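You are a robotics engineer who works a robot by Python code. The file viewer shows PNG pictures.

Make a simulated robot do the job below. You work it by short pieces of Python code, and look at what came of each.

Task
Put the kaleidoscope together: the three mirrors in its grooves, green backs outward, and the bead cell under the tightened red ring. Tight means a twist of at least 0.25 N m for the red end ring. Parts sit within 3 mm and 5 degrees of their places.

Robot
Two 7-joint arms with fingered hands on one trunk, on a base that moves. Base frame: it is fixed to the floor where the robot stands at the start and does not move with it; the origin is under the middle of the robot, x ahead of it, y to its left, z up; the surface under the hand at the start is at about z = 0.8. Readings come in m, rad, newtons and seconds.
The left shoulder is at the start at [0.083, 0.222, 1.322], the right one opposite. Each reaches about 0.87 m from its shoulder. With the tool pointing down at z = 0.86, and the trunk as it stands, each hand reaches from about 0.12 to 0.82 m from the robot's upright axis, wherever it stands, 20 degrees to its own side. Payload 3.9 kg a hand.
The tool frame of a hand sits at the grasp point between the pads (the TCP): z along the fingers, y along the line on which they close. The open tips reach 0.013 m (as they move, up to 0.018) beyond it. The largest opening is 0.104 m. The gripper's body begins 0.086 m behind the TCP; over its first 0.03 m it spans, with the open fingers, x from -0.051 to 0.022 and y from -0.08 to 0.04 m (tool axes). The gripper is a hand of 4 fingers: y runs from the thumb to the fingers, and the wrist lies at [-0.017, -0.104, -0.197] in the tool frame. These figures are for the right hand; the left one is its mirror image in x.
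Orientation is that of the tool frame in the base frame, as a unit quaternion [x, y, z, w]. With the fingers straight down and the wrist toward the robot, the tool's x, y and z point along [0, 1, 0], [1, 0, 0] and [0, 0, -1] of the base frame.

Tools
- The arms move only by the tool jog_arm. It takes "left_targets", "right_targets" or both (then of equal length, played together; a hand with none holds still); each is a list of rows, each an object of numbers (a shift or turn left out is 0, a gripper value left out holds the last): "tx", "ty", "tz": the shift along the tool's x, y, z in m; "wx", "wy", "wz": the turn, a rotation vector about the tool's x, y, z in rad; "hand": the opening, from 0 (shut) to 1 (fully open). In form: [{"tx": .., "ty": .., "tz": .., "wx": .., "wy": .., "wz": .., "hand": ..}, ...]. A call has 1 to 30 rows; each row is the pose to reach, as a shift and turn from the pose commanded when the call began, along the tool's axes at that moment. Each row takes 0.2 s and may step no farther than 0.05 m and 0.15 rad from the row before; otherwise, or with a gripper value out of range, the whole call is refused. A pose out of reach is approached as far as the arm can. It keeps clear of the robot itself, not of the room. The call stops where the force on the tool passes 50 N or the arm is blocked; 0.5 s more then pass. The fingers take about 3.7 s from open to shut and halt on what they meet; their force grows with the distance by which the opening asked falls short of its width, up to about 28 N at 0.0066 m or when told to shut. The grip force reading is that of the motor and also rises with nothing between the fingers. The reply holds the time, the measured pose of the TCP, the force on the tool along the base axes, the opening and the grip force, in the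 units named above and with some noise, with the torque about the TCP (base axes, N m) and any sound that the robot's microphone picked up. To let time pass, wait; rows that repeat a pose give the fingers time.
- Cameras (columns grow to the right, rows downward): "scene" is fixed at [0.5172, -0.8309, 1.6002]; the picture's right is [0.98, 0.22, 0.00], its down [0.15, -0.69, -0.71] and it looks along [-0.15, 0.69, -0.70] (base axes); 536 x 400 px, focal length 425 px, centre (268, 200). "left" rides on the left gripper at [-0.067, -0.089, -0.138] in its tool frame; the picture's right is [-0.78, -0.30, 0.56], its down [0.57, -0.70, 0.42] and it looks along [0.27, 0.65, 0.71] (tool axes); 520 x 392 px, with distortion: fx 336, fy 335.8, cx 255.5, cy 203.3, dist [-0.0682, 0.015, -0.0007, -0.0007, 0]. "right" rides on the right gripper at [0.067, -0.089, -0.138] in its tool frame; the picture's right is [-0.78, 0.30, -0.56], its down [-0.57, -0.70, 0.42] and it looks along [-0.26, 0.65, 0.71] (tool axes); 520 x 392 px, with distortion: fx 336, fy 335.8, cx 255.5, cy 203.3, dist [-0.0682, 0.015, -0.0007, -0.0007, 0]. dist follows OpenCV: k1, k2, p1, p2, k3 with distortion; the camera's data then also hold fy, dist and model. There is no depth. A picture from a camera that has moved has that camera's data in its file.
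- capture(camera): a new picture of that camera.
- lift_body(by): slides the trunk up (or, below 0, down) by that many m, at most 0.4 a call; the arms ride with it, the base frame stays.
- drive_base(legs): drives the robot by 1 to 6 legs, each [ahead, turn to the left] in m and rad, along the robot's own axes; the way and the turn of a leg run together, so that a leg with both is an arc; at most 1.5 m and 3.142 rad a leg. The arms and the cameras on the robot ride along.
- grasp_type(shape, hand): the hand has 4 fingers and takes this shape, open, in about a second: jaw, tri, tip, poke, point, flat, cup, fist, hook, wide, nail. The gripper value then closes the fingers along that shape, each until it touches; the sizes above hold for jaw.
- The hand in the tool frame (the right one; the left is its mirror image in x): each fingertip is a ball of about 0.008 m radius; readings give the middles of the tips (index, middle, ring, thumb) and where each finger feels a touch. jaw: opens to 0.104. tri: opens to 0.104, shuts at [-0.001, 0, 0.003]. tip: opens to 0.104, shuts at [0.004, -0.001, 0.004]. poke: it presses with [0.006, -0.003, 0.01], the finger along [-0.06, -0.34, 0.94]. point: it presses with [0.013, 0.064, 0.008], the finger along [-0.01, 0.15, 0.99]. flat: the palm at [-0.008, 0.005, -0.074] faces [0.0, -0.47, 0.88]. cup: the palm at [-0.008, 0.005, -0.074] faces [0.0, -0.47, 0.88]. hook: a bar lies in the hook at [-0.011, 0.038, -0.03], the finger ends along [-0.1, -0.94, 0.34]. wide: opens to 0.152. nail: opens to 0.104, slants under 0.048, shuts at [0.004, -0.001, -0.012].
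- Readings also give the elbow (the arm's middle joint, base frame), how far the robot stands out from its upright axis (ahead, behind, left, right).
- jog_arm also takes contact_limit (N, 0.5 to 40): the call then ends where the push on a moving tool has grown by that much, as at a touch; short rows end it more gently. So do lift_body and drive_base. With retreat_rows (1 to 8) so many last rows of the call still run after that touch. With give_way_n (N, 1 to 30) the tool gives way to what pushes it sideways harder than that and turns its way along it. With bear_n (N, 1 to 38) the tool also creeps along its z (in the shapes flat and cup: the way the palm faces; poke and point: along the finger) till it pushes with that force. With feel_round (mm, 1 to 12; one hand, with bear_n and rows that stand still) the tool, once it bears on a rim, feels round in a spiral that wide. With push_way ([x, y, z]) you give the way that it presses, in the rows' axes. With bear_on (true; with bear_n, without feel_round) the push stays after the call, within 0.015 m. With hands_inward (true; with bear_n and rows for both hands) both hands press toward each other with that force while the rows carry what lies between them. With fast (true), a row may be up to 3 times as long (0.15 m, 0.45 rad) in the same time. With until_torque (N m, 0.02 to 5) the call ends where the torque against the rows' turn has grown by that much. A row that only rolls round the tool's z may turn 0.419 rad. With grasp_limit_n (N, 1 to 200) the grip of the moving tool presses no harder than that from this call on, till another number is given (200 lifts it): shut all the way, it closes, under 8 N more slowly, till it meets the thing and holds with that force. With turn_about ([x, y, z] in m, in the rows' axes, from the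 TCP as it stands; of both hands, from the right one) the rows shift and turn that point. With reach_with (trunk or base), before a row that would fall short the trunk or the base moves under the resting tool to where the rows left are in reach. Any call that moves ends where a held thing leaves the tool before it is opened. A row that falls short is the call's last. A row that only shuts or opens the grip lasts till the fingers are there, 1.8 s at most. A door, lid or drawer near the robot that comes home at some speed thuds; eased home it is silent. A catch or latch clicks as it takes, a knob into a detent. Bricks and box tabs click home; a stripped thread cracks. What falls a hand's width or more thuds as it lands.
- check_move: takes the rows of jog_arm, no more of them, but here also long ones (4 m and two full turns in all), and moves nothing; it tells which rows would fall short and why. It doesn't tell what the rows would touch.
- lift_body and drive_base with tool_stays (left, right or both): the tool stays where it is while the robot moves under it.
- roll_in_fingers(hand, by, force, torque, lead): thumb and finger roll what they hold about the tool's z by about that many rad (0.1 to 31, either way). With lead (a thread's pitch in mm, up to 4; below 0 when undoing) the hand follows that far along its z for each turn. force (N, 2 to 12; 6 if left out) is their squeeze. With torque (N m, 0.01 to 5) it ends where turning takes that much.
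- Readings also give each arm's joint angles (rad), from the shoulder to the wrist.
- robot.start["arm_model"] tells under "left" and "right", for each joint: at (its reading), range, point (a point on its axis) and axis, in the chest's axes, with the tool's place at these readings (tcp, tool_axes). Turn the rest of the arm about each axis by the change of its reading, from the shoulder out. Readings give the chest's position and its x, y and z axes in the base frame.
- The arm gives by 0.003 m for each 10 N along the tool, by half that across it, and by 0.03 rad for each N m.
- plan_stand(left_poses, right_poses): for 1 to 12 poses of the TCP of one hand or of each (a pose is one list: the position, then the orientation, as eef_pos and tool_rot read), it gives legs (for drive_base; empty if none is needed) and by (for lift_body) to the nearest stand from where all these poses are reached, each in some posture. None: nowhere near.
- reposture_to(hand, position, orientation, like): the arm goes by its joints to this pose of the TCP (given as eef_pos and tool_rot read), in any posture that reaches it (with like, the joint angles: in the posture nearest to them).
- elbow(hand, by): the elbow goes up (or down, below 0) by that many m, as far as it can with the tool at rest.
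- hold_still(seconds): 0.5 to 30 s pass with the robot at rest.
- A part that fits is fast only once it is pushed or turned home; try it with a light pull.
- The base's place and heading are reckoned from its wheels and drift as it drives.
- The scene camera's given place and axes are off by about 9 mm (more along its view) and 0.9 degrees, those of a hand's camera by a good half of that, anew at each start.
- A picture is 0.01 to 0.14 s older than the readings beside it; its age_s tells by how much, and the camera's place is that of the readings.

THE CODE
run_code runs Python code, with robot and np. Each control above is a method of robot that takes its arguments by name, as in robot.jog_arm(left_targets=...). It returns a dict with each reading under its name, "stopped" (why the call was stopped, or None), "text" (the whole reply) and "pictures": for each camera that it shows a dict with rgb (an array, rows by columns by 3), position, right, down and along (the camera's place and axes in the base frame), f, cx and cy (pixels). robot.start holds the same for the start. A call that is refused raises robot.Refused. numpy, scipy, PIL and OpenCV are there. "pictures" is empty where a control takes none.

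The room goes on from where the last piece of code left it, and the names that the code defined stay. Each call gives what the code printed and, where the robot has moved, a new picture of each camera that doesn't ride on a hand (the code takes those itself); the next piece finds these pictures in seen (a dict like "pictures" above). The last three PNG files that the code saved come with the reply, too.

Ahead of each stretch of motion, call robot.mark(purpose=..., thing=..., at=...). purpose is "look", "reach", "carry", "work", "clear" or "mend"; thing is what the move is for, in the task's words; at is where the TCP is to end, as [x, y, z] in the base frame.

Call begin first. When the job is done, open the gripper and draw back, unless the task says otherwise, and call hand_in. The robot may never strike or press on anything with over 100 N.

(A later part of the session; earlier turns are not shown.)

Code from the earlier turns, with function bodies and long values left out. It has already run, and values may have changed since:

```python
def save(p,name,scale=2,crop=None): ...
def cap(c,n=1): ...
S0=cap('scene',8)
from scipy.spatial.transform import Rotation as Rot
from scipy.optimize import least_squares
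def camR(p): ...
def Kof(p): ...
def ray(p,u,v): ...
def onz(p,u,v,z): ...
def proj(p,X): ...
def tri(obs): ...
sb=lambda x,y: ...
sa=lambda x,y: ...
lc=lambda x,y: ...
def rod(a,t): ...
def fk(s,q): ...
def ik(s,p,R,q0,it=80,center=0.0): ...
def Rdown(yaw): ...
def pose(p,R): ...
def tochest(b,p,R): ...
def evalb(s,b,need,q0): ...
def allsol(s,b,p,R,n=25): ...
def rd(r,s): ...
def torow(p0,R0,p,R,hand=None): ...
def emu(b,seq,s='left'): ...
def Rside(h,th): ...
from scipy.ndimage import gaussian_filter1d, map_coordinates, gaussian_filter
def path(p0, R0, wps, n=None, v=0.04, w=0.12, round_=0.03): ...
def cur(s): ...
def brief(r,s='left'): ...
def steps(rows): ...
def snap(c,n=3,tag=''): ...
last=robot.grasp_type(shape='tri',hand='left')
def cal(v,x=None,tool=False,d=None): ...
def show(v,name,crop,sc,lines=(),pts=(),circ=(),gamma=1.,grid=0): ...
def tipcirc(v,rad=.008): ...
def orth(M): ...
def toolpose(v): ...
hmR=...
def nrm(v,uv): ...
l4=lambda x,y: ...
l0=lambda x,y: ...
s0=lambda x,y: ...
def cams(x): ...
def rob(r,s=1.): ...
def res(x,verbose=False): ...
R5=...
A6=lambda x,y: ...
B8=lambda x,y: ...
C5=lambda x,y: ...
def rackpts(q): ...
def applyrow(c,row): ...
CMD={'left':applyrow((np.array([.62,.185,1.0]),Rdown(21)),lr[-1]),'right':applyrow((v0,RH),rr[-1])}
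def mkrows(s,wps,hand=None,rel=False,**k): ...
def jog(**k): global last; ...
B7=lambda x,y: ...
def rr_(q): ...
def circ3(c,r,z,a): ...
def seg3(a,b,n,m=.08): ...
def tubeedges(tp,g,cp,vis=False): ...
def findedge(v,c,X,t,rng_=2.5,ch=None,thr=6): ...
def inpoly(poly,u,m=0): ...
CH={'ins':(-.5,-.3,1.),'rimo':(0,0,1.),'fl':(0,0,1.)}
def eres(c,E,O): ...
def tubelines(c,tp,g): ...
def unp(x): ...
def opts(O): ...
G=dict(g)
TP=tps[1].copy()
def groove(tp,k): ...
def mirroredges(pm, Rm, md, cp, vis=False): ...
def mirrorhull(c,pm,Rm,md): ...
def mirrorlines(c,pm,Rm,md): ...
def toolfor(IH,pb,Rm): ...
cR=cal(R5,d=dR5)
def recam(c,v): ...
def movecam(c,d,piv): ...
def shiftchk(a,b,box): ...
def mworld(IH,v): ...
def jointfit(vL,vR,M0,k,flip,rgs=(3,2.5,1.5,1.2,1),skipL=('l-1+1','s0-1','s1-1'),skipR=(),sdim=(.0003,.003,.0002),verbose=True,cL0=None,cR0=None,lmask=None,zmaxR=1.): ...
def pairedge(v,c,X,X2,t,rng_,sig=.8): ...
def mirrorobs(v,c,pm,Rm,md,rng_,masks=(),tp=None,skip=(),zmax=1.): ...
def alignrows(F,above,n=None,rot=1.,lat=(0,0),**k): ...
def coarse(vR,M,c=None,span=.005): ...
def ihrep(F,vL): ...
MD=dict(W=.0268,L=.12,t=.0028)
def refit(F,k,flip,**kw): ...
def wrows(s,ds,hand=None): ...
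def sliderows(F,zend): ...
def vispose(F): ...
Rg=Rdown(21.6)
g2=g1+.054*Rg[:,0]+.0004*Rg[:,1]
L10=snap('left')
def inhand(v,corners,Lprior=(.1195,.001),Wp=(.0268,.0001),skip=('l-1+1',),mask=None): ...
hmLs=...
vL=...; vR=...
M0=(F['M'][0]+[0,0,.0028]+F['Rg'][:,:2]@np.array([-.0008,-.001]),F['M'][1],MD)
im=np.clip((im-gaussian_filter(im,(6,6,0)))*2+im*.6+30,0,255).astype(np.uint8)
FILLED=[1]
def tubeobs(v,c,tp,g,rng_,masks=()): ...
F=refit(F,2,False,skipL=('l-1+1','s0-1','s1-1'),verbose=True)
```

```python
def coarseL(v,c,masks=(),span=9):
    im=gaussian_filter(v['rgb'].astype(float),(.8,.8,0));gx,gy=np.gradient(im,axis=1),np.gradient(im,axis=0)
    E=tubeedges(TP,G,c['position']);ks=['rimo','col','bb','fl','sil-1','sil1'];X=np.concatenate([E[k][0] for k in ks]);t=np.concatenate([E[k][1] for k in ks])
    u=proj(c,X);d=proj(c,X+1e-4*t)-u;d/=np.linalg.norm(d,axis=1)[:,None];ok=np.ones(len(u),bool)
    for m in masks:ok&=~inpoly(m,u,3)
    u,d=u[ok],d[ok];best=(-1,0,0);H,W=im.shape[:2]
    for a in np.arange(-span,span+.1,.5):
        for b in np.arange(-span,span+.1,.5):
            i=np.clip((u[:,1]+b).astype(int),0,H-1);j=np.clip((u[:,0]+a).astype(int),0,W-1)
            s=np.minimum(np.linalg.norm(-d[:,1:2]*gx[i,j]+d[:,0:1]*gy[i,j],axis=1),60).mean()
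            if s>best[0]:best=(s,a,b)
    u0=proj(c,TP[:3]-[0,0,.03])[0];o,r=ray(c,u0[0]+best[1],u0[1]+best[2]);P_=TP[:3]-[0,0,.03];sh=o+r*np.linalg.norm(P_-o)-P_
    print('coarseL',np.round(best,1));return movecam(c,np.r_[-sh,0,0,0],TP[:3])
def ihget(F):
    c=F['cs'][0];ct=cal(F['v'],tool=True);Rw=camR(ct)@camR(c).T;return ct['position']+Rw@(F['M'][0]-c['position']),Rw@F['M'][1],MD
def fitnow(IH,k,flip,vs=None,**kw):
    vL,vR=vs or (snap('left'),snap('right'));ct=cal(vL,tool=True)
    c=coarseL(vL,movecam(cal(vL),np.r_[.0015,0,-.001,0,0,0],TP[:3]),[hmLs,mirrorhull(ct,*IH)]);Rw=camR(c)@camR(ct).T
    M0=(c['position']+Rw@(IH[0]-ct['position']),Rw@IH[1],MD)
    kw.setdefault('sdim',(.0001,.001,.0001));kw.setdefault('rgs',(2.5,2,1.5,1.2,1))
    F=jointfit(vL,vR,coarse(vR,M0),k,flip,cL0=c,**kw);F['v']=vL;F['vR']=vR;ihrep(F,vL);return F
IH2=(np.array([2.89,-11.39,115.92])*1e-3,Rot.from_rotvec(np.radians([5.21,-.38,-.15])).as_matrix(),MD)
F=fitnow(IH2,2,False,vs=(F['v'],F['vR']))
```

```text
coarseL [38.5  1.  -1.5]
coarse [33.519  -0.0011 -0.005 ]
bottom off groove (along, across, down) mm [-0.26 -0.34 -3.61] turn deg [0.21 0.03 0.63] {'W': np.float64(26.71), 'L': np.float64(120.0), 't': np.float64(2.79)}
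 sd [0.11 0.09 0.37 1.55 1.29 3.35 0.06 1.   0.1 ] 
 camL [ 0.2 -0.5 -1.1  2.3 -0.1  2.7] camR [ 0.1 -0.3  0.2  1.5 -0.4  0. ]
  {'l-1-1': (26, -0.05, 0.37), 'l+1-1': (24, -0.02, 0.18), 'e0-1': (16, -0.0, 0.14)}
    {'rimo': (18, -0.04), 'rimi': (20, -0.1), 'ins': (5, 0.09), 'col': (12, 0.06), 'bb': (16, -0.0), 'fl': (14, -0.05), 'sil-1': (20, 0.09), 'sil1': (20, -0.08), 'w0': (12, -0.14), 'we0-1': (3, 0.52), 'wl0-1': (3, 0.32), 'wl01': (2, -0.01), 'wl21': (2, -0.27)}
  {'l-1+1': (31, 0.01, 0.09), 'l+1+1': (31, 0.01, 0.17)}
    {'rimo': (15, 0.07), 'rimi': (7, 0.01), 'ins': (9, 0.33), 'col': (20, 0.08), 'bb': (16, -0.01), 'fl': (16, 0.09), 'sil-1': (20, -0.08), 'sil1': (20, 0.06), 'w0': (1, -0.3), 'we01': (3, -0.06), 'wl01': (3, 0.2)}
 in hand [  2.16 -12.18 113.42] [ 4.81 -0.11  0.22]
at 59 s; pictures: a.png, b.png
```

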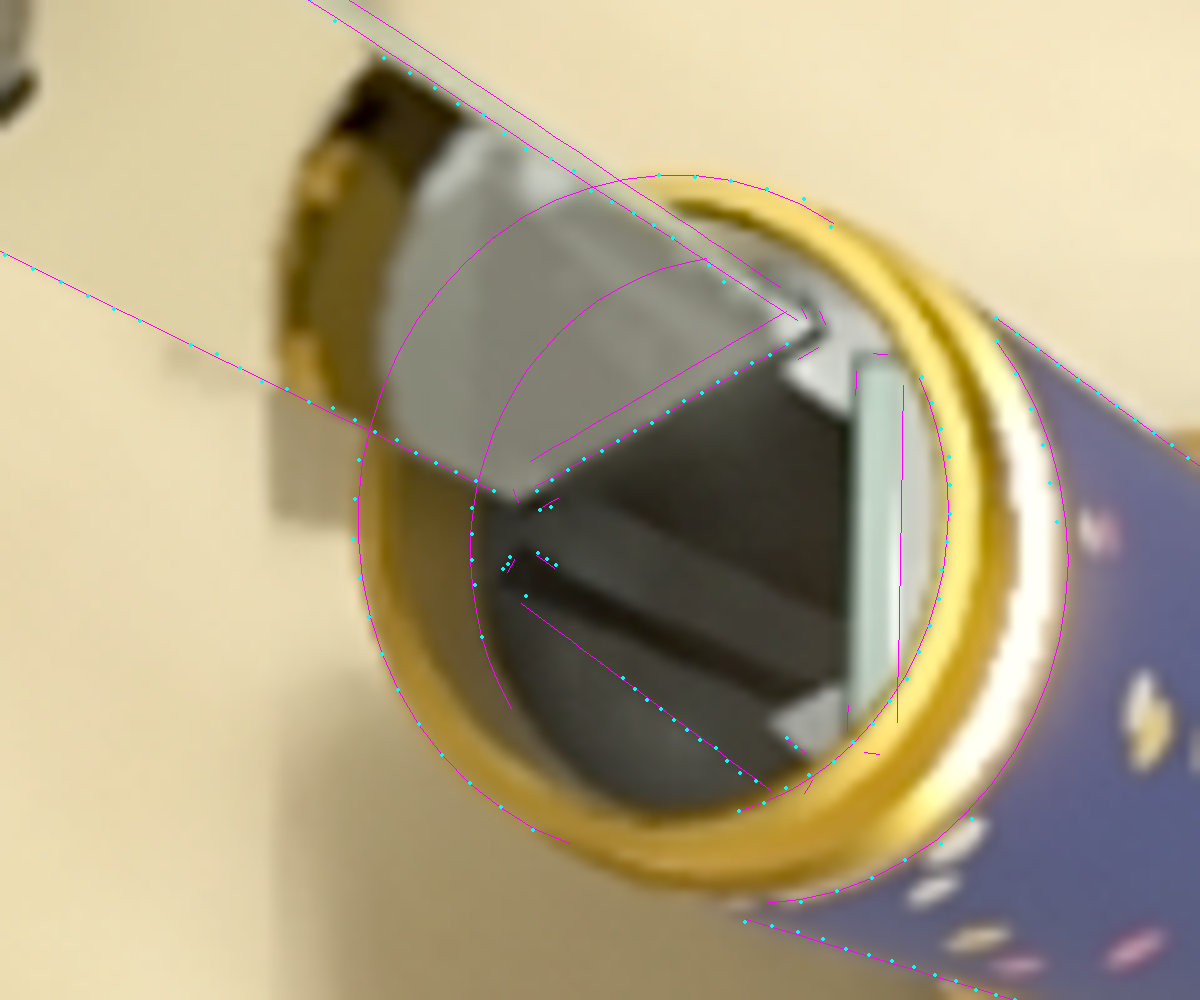

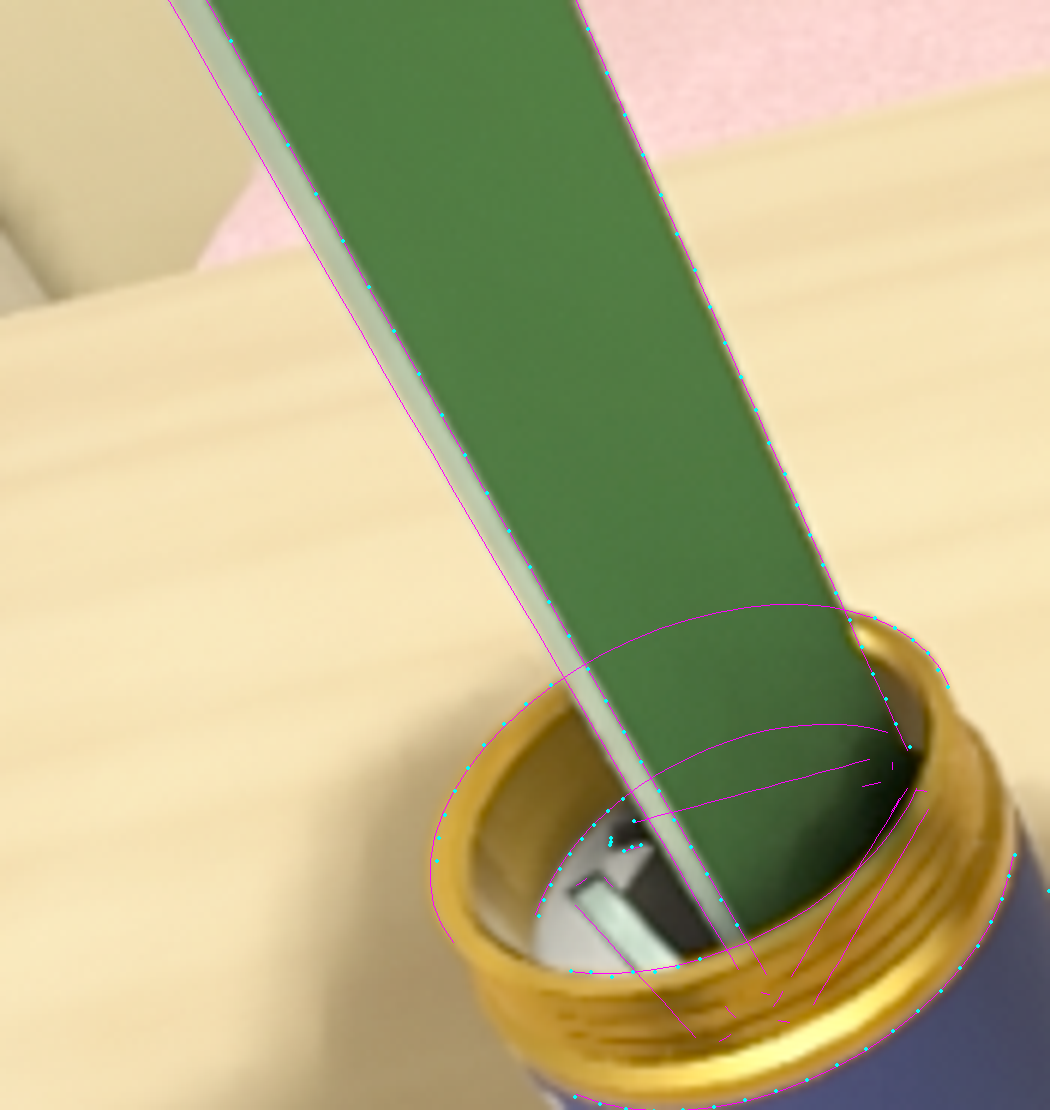

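```python
lat=-F['Rg'][:,:2]@F['off'][:2]
jog(left_targets=wrows('left',[lat+[0,0,-z] for z in (.0015,.0035,.0055,.008,.012)]),contact_limit=2.0)
F=fitnow(ihget(F),2,False,skipR=('e0-1','e0+1'))
```

```text
t 60.0 left [ 0.5669 -0.4401  1.0334] yaw -107.86 z [-0.021 -0.08  -0.997] F [0.5, -0.4, 1.8] T [-0.01, 0.0, 0.01] open 0.0001 grip 14.8 
   q [0.618, 0.75, -0.518, 1.758, 1.443, -1.288, -0.698] tips [[-0.0071, 0.0044, 0.0045], [0.011, 0.005, 0.0039], [0.03, -0.0042, -0.0652], [-0.0017, -0.0085, 0.0031]] chest [0.0114, -0.2764, 1.3214]
   >> left_touch: [[-0.0069, -0.0006, 0.0031], [0.0111, -0.0008, 0.0044], -, [-0.0012, -0.0042, 0.0033]]
   >> left joints allow a turn about the tool's z of: [2.618, -2.269]
   err mm [-0.   0.1 -1. ] mrad [ 6.9 -1.5  0. ]
coarseL [38.  -0.5 -1.5]
coarse [34.1548  0.0001  0.01  ]
bottom off groove (along, across, down) mm [-0.54 -0.    8.07] turn deg [ 0.34 -0.17  0.43] {'W': np.float64(26.73), 'L': np.float64(120.0), 't': np.float64(2.79)}
 sd [0.12 0.11 5.   1.76 1.48 3.49 0.07 1.   0.1 ] 
 camL [ 0.2 -0.8 -0.9  2.1  1.6  2.7] camR [ 0.  -0.3  0.3  1.6 -0.5 -0.2]
  {'l-1-1': (25, 0.01, 0.36), 'l+1-1': (22, 0.06, 0.36)}
    {'rimo': (19, -0.08), 'rimi': (20, -0.2), 'ins': (5, 0.14), 'col': (17, 0.29), 'bb': (16, 0.01), 'fl': (14, -0.09), 'sil-1': (20, 0.02), 'sil1': (20, -0.11), 'w0': (11, -0.18), 'we0-1': (3, 0.58), 'wl0-1': (3, 0.22), 'wl01': (2, -0.21)}
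  {'l-1+1': (28, -0.08, 0.25), 'l+1+1': (26, 0.0, 0.14)}
    {'rimo': (15, 0.04), 'rimi': (6, 0.03), 'ins': (9, 0.23), 'col': (18, 0.04), 'bb': (16, -0.0), 'fl': (16, 0.05), 'sil-1': (20, -0.06), 'sil1': (20, 0.06), 'w0': (1, -0.5), 'we01': (3, -0.06), 'wl01': (3, 0.2)}
 in hand [  1.57 -11.88 112.53] [ 4.97 -0.33  0.02]
at 60 s; pictures: scene, a.png, b.png
```

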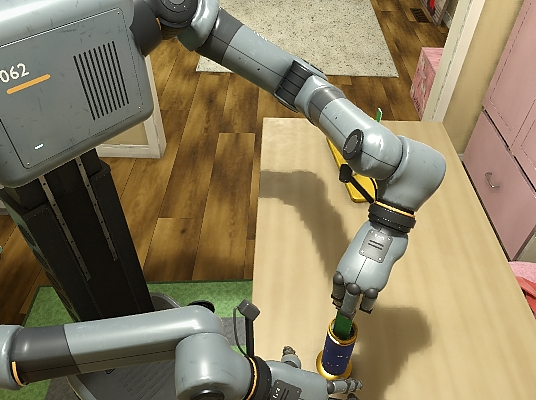

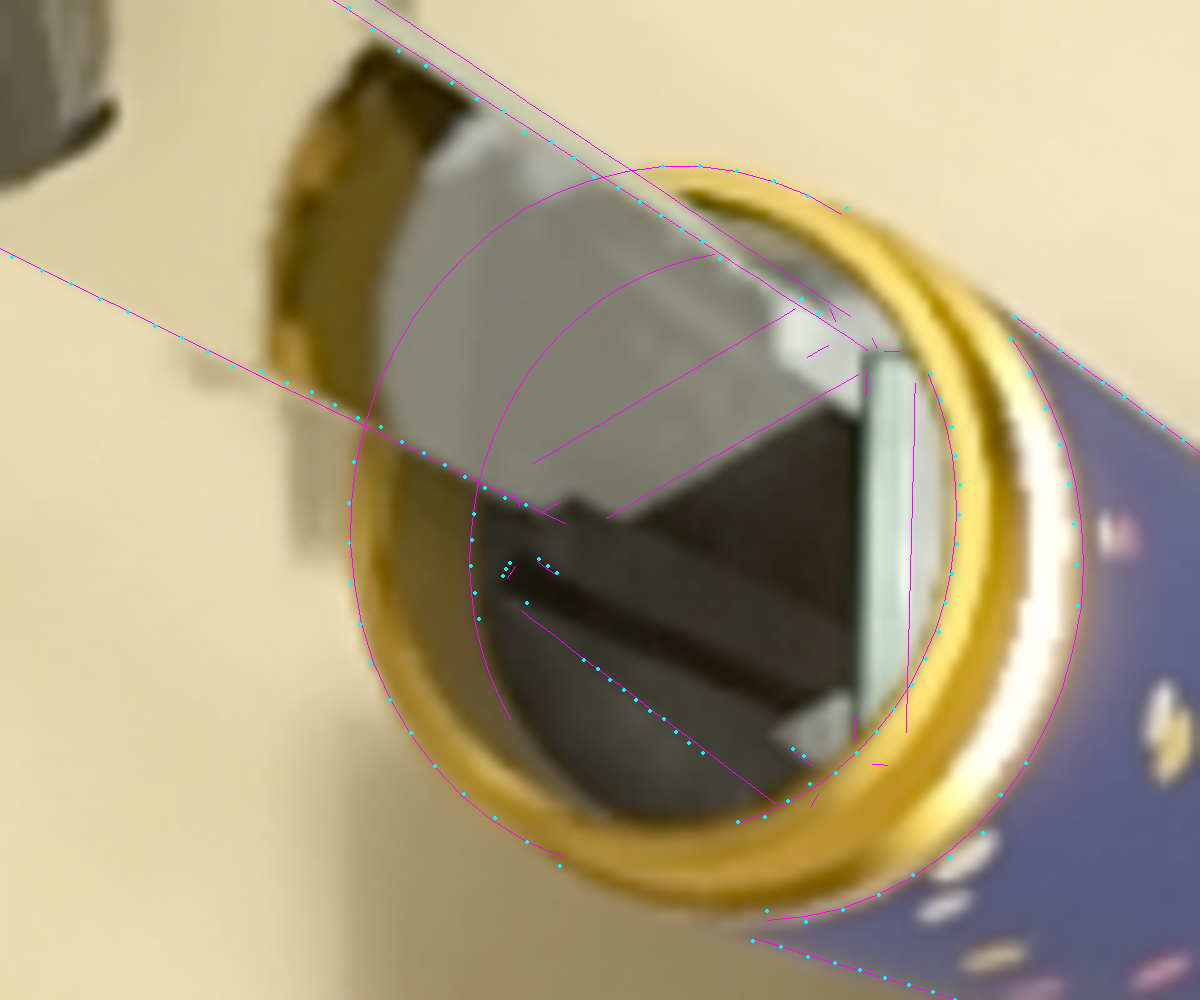

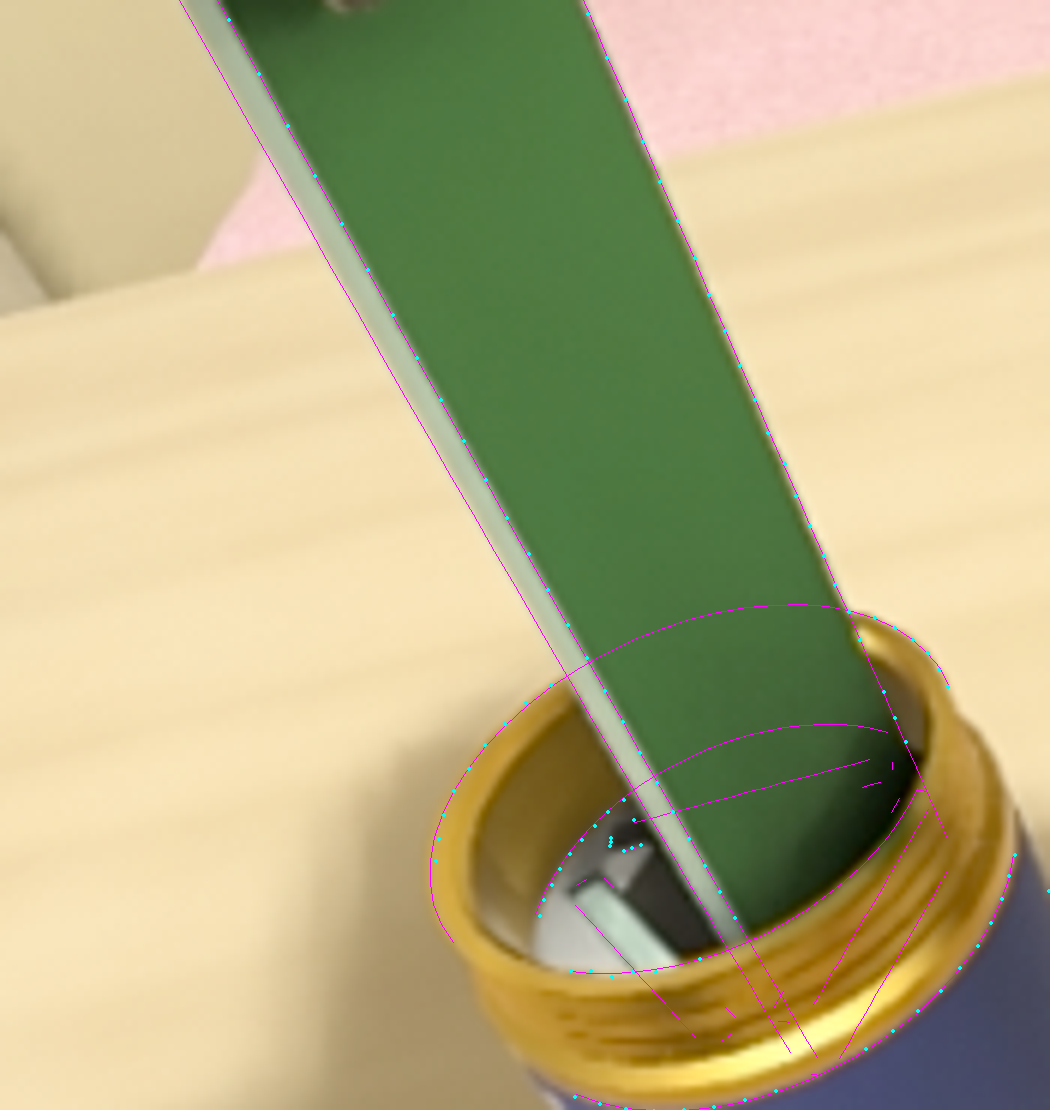

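```python
print(vispose(F)[0])
jog(left_targets=sliderows(F,.9565),contact_limit=3.0)
vR=snap('right');show(vR,'c.png',(0,80,240,370),3,lines=tubelines(cR,TP,G),gamma=.7)
sh=shiftchk(R5,vR,(140,280,220,360));print(sh)
if not last['stopped'] and cur('left')[0][2]<.961 and np.abs(sh[1]).max()<1.5:
    p,R=cur('left')
    robot.mark(purpose='clear',thing='second mirror',at=[float(p[0]),float(p[1])+.02,1.0])
    jog(left_targets=wrows('left',[[0,0,.001],[0,0,.002],[0,0,.003],[0,0,.006],[0,.002,.018],[0,.01,.035],[0,.02,.045]],hand=.3))
    vL=snap('left');vR=snap('right');show(vL,'a.png',(220,180,450,370),5,gamma=.6);show(vR,'b.png',(70,170,190,280),8,lines=tubelines(cR,TP,G),gamma=.55)
```

```text
[ 0.5694 -0.4402  1.0312]
t 63.8 left [ 0.5674 -0.4396  0.956 ] yaw -107.64 z [-0.02  -0.088 -0.996] F [0.7, -0.1, -0.1] T [0.03, 0.0, 0.02] open 0.0001 grip 15.1 
   q [0.548, 0.689, -0.579, 1.648, 1.388, -1.178, -0.819] tips [[-0.0072, 0.0043, 0.0041], [0.011, 0.005, 0.0039], [0.03, -0.0042, -0.0652], [-0.0007, -0.0098, 0.0017]] chest [0.0112, -0.2764, 1.3214]
   >> left_touch: [[-0.0071, -0.001, 0.0038], [0.0111, -0.0009, 0.0033], -, [-0.0013, -0.0049, 0.0031]]
   >> left joints allow a turn about the tool's z of: [2.443, -2.269]
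   err mm [ 0.2  0.6 -1.5] mrad [ 5.2 -1.  -3.5]
(0.97, array([0.08, 0.51], dtype=float32))
t 65.7 left [ 0.5699 -0.4213  1.0021] yaw -107.65 z [-0.018 -0.088 -0.996] F [-0.1, 0.3, 0.3] T [0.0, 0.02, 0.02] open 0.0311 grip 0.1 
   q [0.541, 0.764, -0.511, 1.754, 1.436, -1.243, -0.764] tips [[-0.0081, 0.0237, 0.0036], [0.0108, 0.0232, 0.0041], [0.0303, -0.007, -0.0541], [-0.0009, -0.0237, 0.0021]] chest [0.0112, -0.2761, 1.3214]
   >> left joints allow a turn about the tool's z of: [2.618, -2.618]
   err mm [ 2.7 -1.4 -0.3] mrad [ 4.9 -2.9 -3.4]
at 66 s; pictures: scene, c.png, a.png, b.png
```

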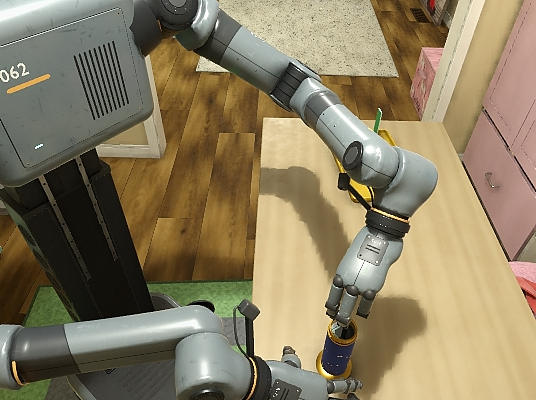

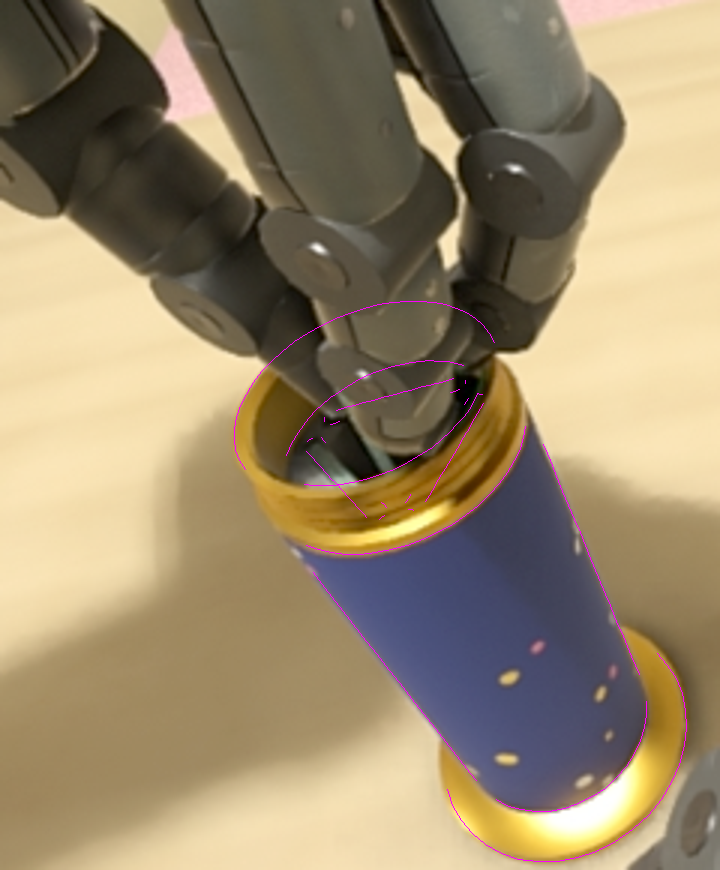

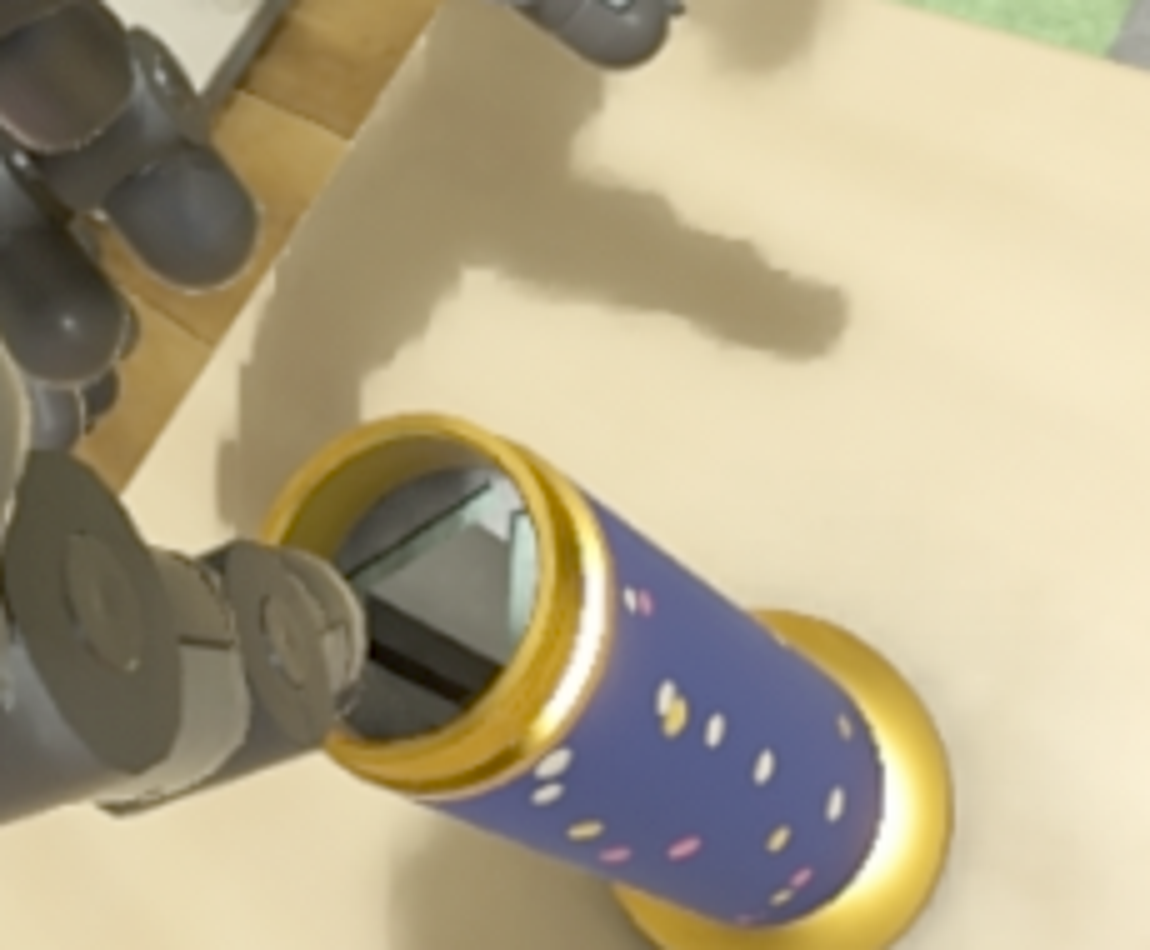

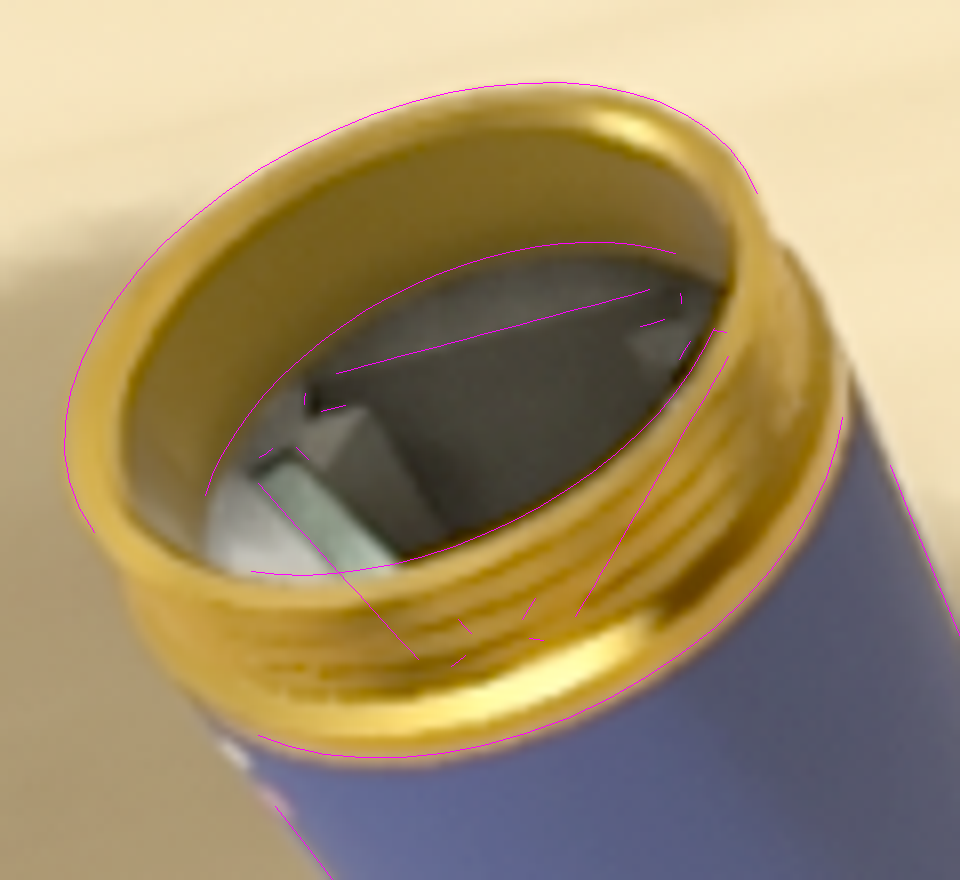

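```python
FILLED=[1,2]
CMD['left']=(CMD['left'][0]+[.0003,0,-.0005],CMD['left'][1])
c=cal(L10);a,b=onz(c,*A6(329,832),.9258),onz(c,*A6(147,937),.9258);print((a+b)/2,np.linalg.norm(a-b))
g3=g2+.0535*Rg[:,0]-.0008*Rg[:,1];print(g3)
robot.mark(purpose='reach',thing='third mirror',at=g3.tolist())
p0=CMD['left'][0]
rows=mkrows('left',[(p0+[0,.06,.02],Rdown(-98)),(g3+[0,-.04,.075],Rg),(g3+[0,0,.045],Rg),(g3,Rg)],round_=.015)
t=robot.check_move(left_targets=rows)['text'];print(len(rows),steps(rows),t)
sh=shiftchk(S0,seen['scene'],(372,104,388,122));print(sh)
if t.startswith('every') and np.abs(sh[1]).max()<.4:
    jog(left_targets=rows)
    vL=snap('left');vR=snap('right');show(vL,'a.png',(190,180,400,350),6,circ=tipcirc(vL));save(vL,'l.png');show(vR,'b.png',(70,170,190,280),8,lines=tubelines(cR,TP,G),gamma=.8)
```

```text
[0.6094 0.3034 0.9258] 0.026862395092699068
[0.6095 0.3016 0.9196]
23 (np.float64(0.037311673413302354), np.float64(0.11974620325343249)) every row is in reach
left fingertips at the last pose, as now bent (base frame): [[0.635, 0.302, 0.917], [0.626, 0.32, 0.917], [0.591, 0.327, 0.975], [0.587, 0.293, 0.918]]
(0.85, array([ 0.37, -0.07], dtype=float32))
t 70.8 left [0.6099 0.3024 0.9218] yaw 21.60 z [-0.005  0.003 -1.   ] F [0.0, 0.0, 0.3] T [0.0, -0.02, -0.02] open 0.0311 grip 0.0 
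   q [-0.487, 0.862, 0.557, 1.386, 0.82, -0.834, 0.274] tips [[-0.0081, 0.0237, 0.0036], [0.0108, 0.0232, 0.0041], [0.0303, -0.007, -0.0541], [-0.0009, -0.0237, 0.0021]] chest [0.0113, -0.2761, 1.3214]
   >> left joints allow a turn about the tool's z of: [1.047, -2.094]
   err mm [0.4 0.8 2.2] mrad [3.4 5.  0. ]
at 71 s; pictures: scene, a.png, l.png, b.png
```

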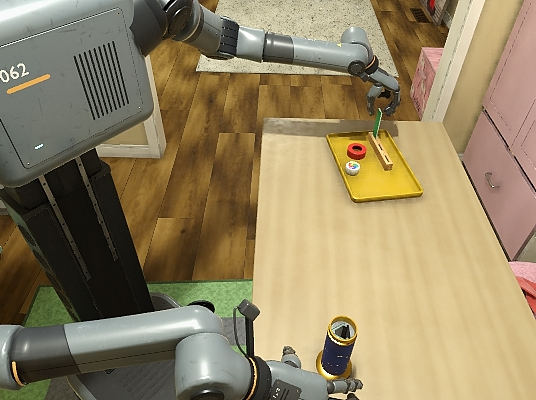

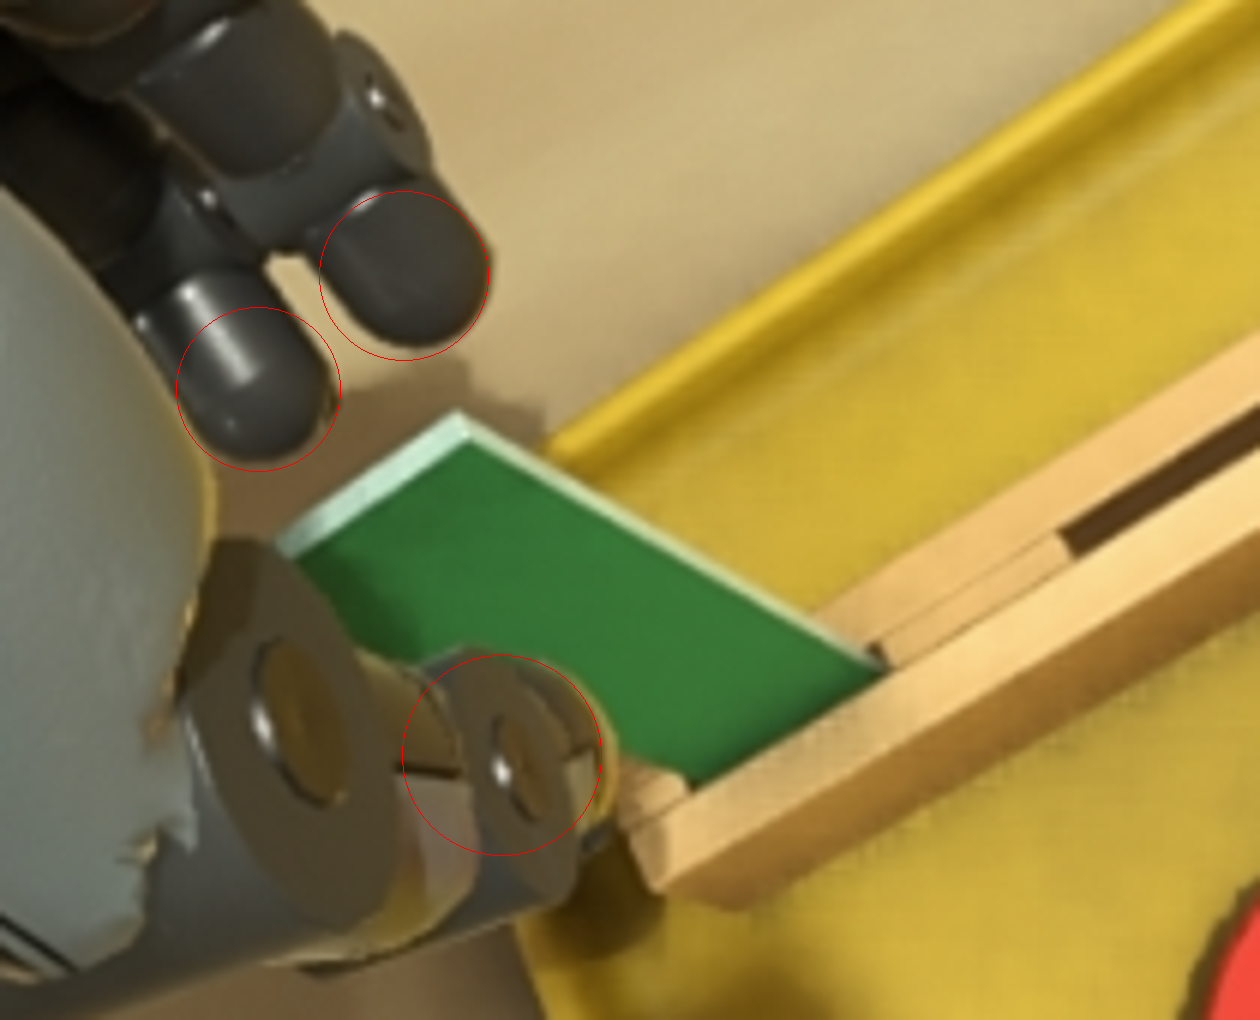

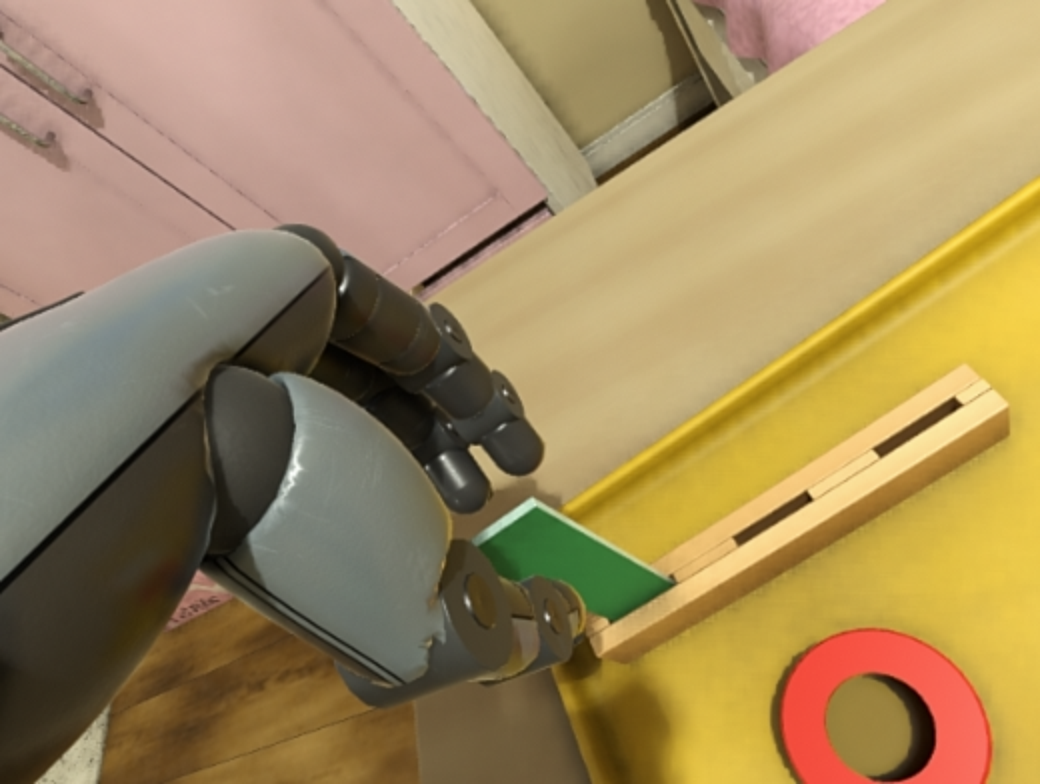

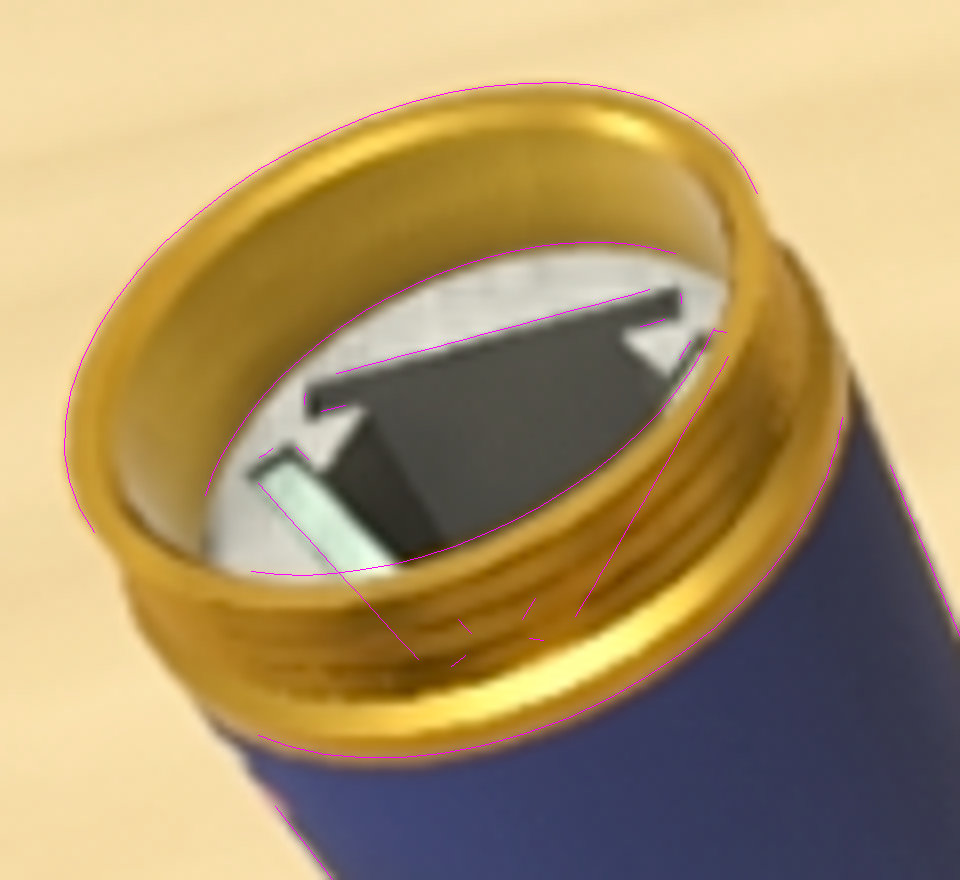

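```python
LG3=vL;RREF=vR
def fitcam(v,c,masks=(),sg=np.r_[[.001]*3,[.002]*3],rgs=(2,1.5,1)):
    x=np.zeros(6)
    for rg in rgs:
        O=tubeobs(v,movecam(c,x,TP[:3]),TP,G,rg,masks)
        def f(x):
            cc=movecam(c,x,TP[:3]);return np.r_[rob(eres(cc,tubeedges(TP,G,cc['position']),O)/.4,1.),x/sg]
        x=least_squares(f,x,x_scale=sg,max_nfev=10).x
    print('cam moved',(x*1e3).round(2));return movecam(c,x,TP[:3])
cR=fitcam(vR,recam(cR,vR),[hmR])
jog(left_targets=[dict(hand=0.)],grasp_limit_n=15)
gp,ga=groove(TP,0)
if last['left_grasp_force']>8:
    robot.mark(purpose='carry',thing='third mirror',at=[float(gp[0]),float(gp[1]),0.956])
    jog(left_targets=[dict(tz=-z) for z in (.003,.010,.02,.032,.044,.05)])
L11=snap('left');show(L11,'a.png',(190,180,400,350),6);show(L11,'b.png',(350,270,520,392),7);show(LG3,'c.png',(370,300,520,392),8)
```

```text
cam moved [ 0.37  0.12  0.13  1.31  0.04 -0.62]
t 72.5 left [0.6101 0.3022 0.9219] yaw 21.60 z [-0.004  0.005 -1.   ] F [0.4, 0.4, -0.7] T [-0.02, 0.01, -0.01] open 0.0 grip 15.4 
   q [-0.487, 0.862, 0.557, 1.388, 0.82, -0.834, 0.276] tips [[-0.0068, 0.0034, 0.0048], [0.0112, 0.0053, 0.0028], [0.0302, -0.0067, -0.056], [0.0003, -0.0113, 0.0028]] chest [0.0115, -0.276, 1.3214]
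   >> left_mean force: [0.17, 0.07, -0.08]
   >> left_touch: [[-0.0075, -0.0009, 0.0047], [0.0108, -0.0011, 0.0045], -, [0.0005, -0.0041, 0.0026]]
   >> right_mean force: [0.05, 0.06, -0.16]
   >> left joints allow a turn about the tool's z of: [1.047, -2.094]
   err mm [0.6 0.6 2.3] mrad [5.  3.8 0. ]
t 74.0 left [0.6074 0.3036 0.969 ] yaw 21.60 z [-0.004  0.005 -1.   ] F [-0.5, -0.8, 0.8] T [0.0, -0.06, -0.02] open 0.0 grip 15.1 
   q [-0.564, 0.911, 0.632, 1.491, 0.866, -0.918, 0.314] tips [[-0.0067, 0.0032, 0.0039], [0.0108, 0.0039, 0.004], [0.03, -0.0057, -0.0639], [0.0003, -0.0113, 0.0028]] chest [0.0113, -0.2762, 1.3209]
   >> left_touch: [[-0.007, -0.002, 0.0048], [0.0106, -0.0007, 0.0034], -, [-0.0001, -0.0054, 0.0032]]
   >> left joints allow a turn about the tool's z of: [1.047, -2.094]
   err mm [-2.1  2.  -0.6] mrad [5.  3.8 0. ]
at 74 s; pictures: scene, a.png, b.png, c.png
```

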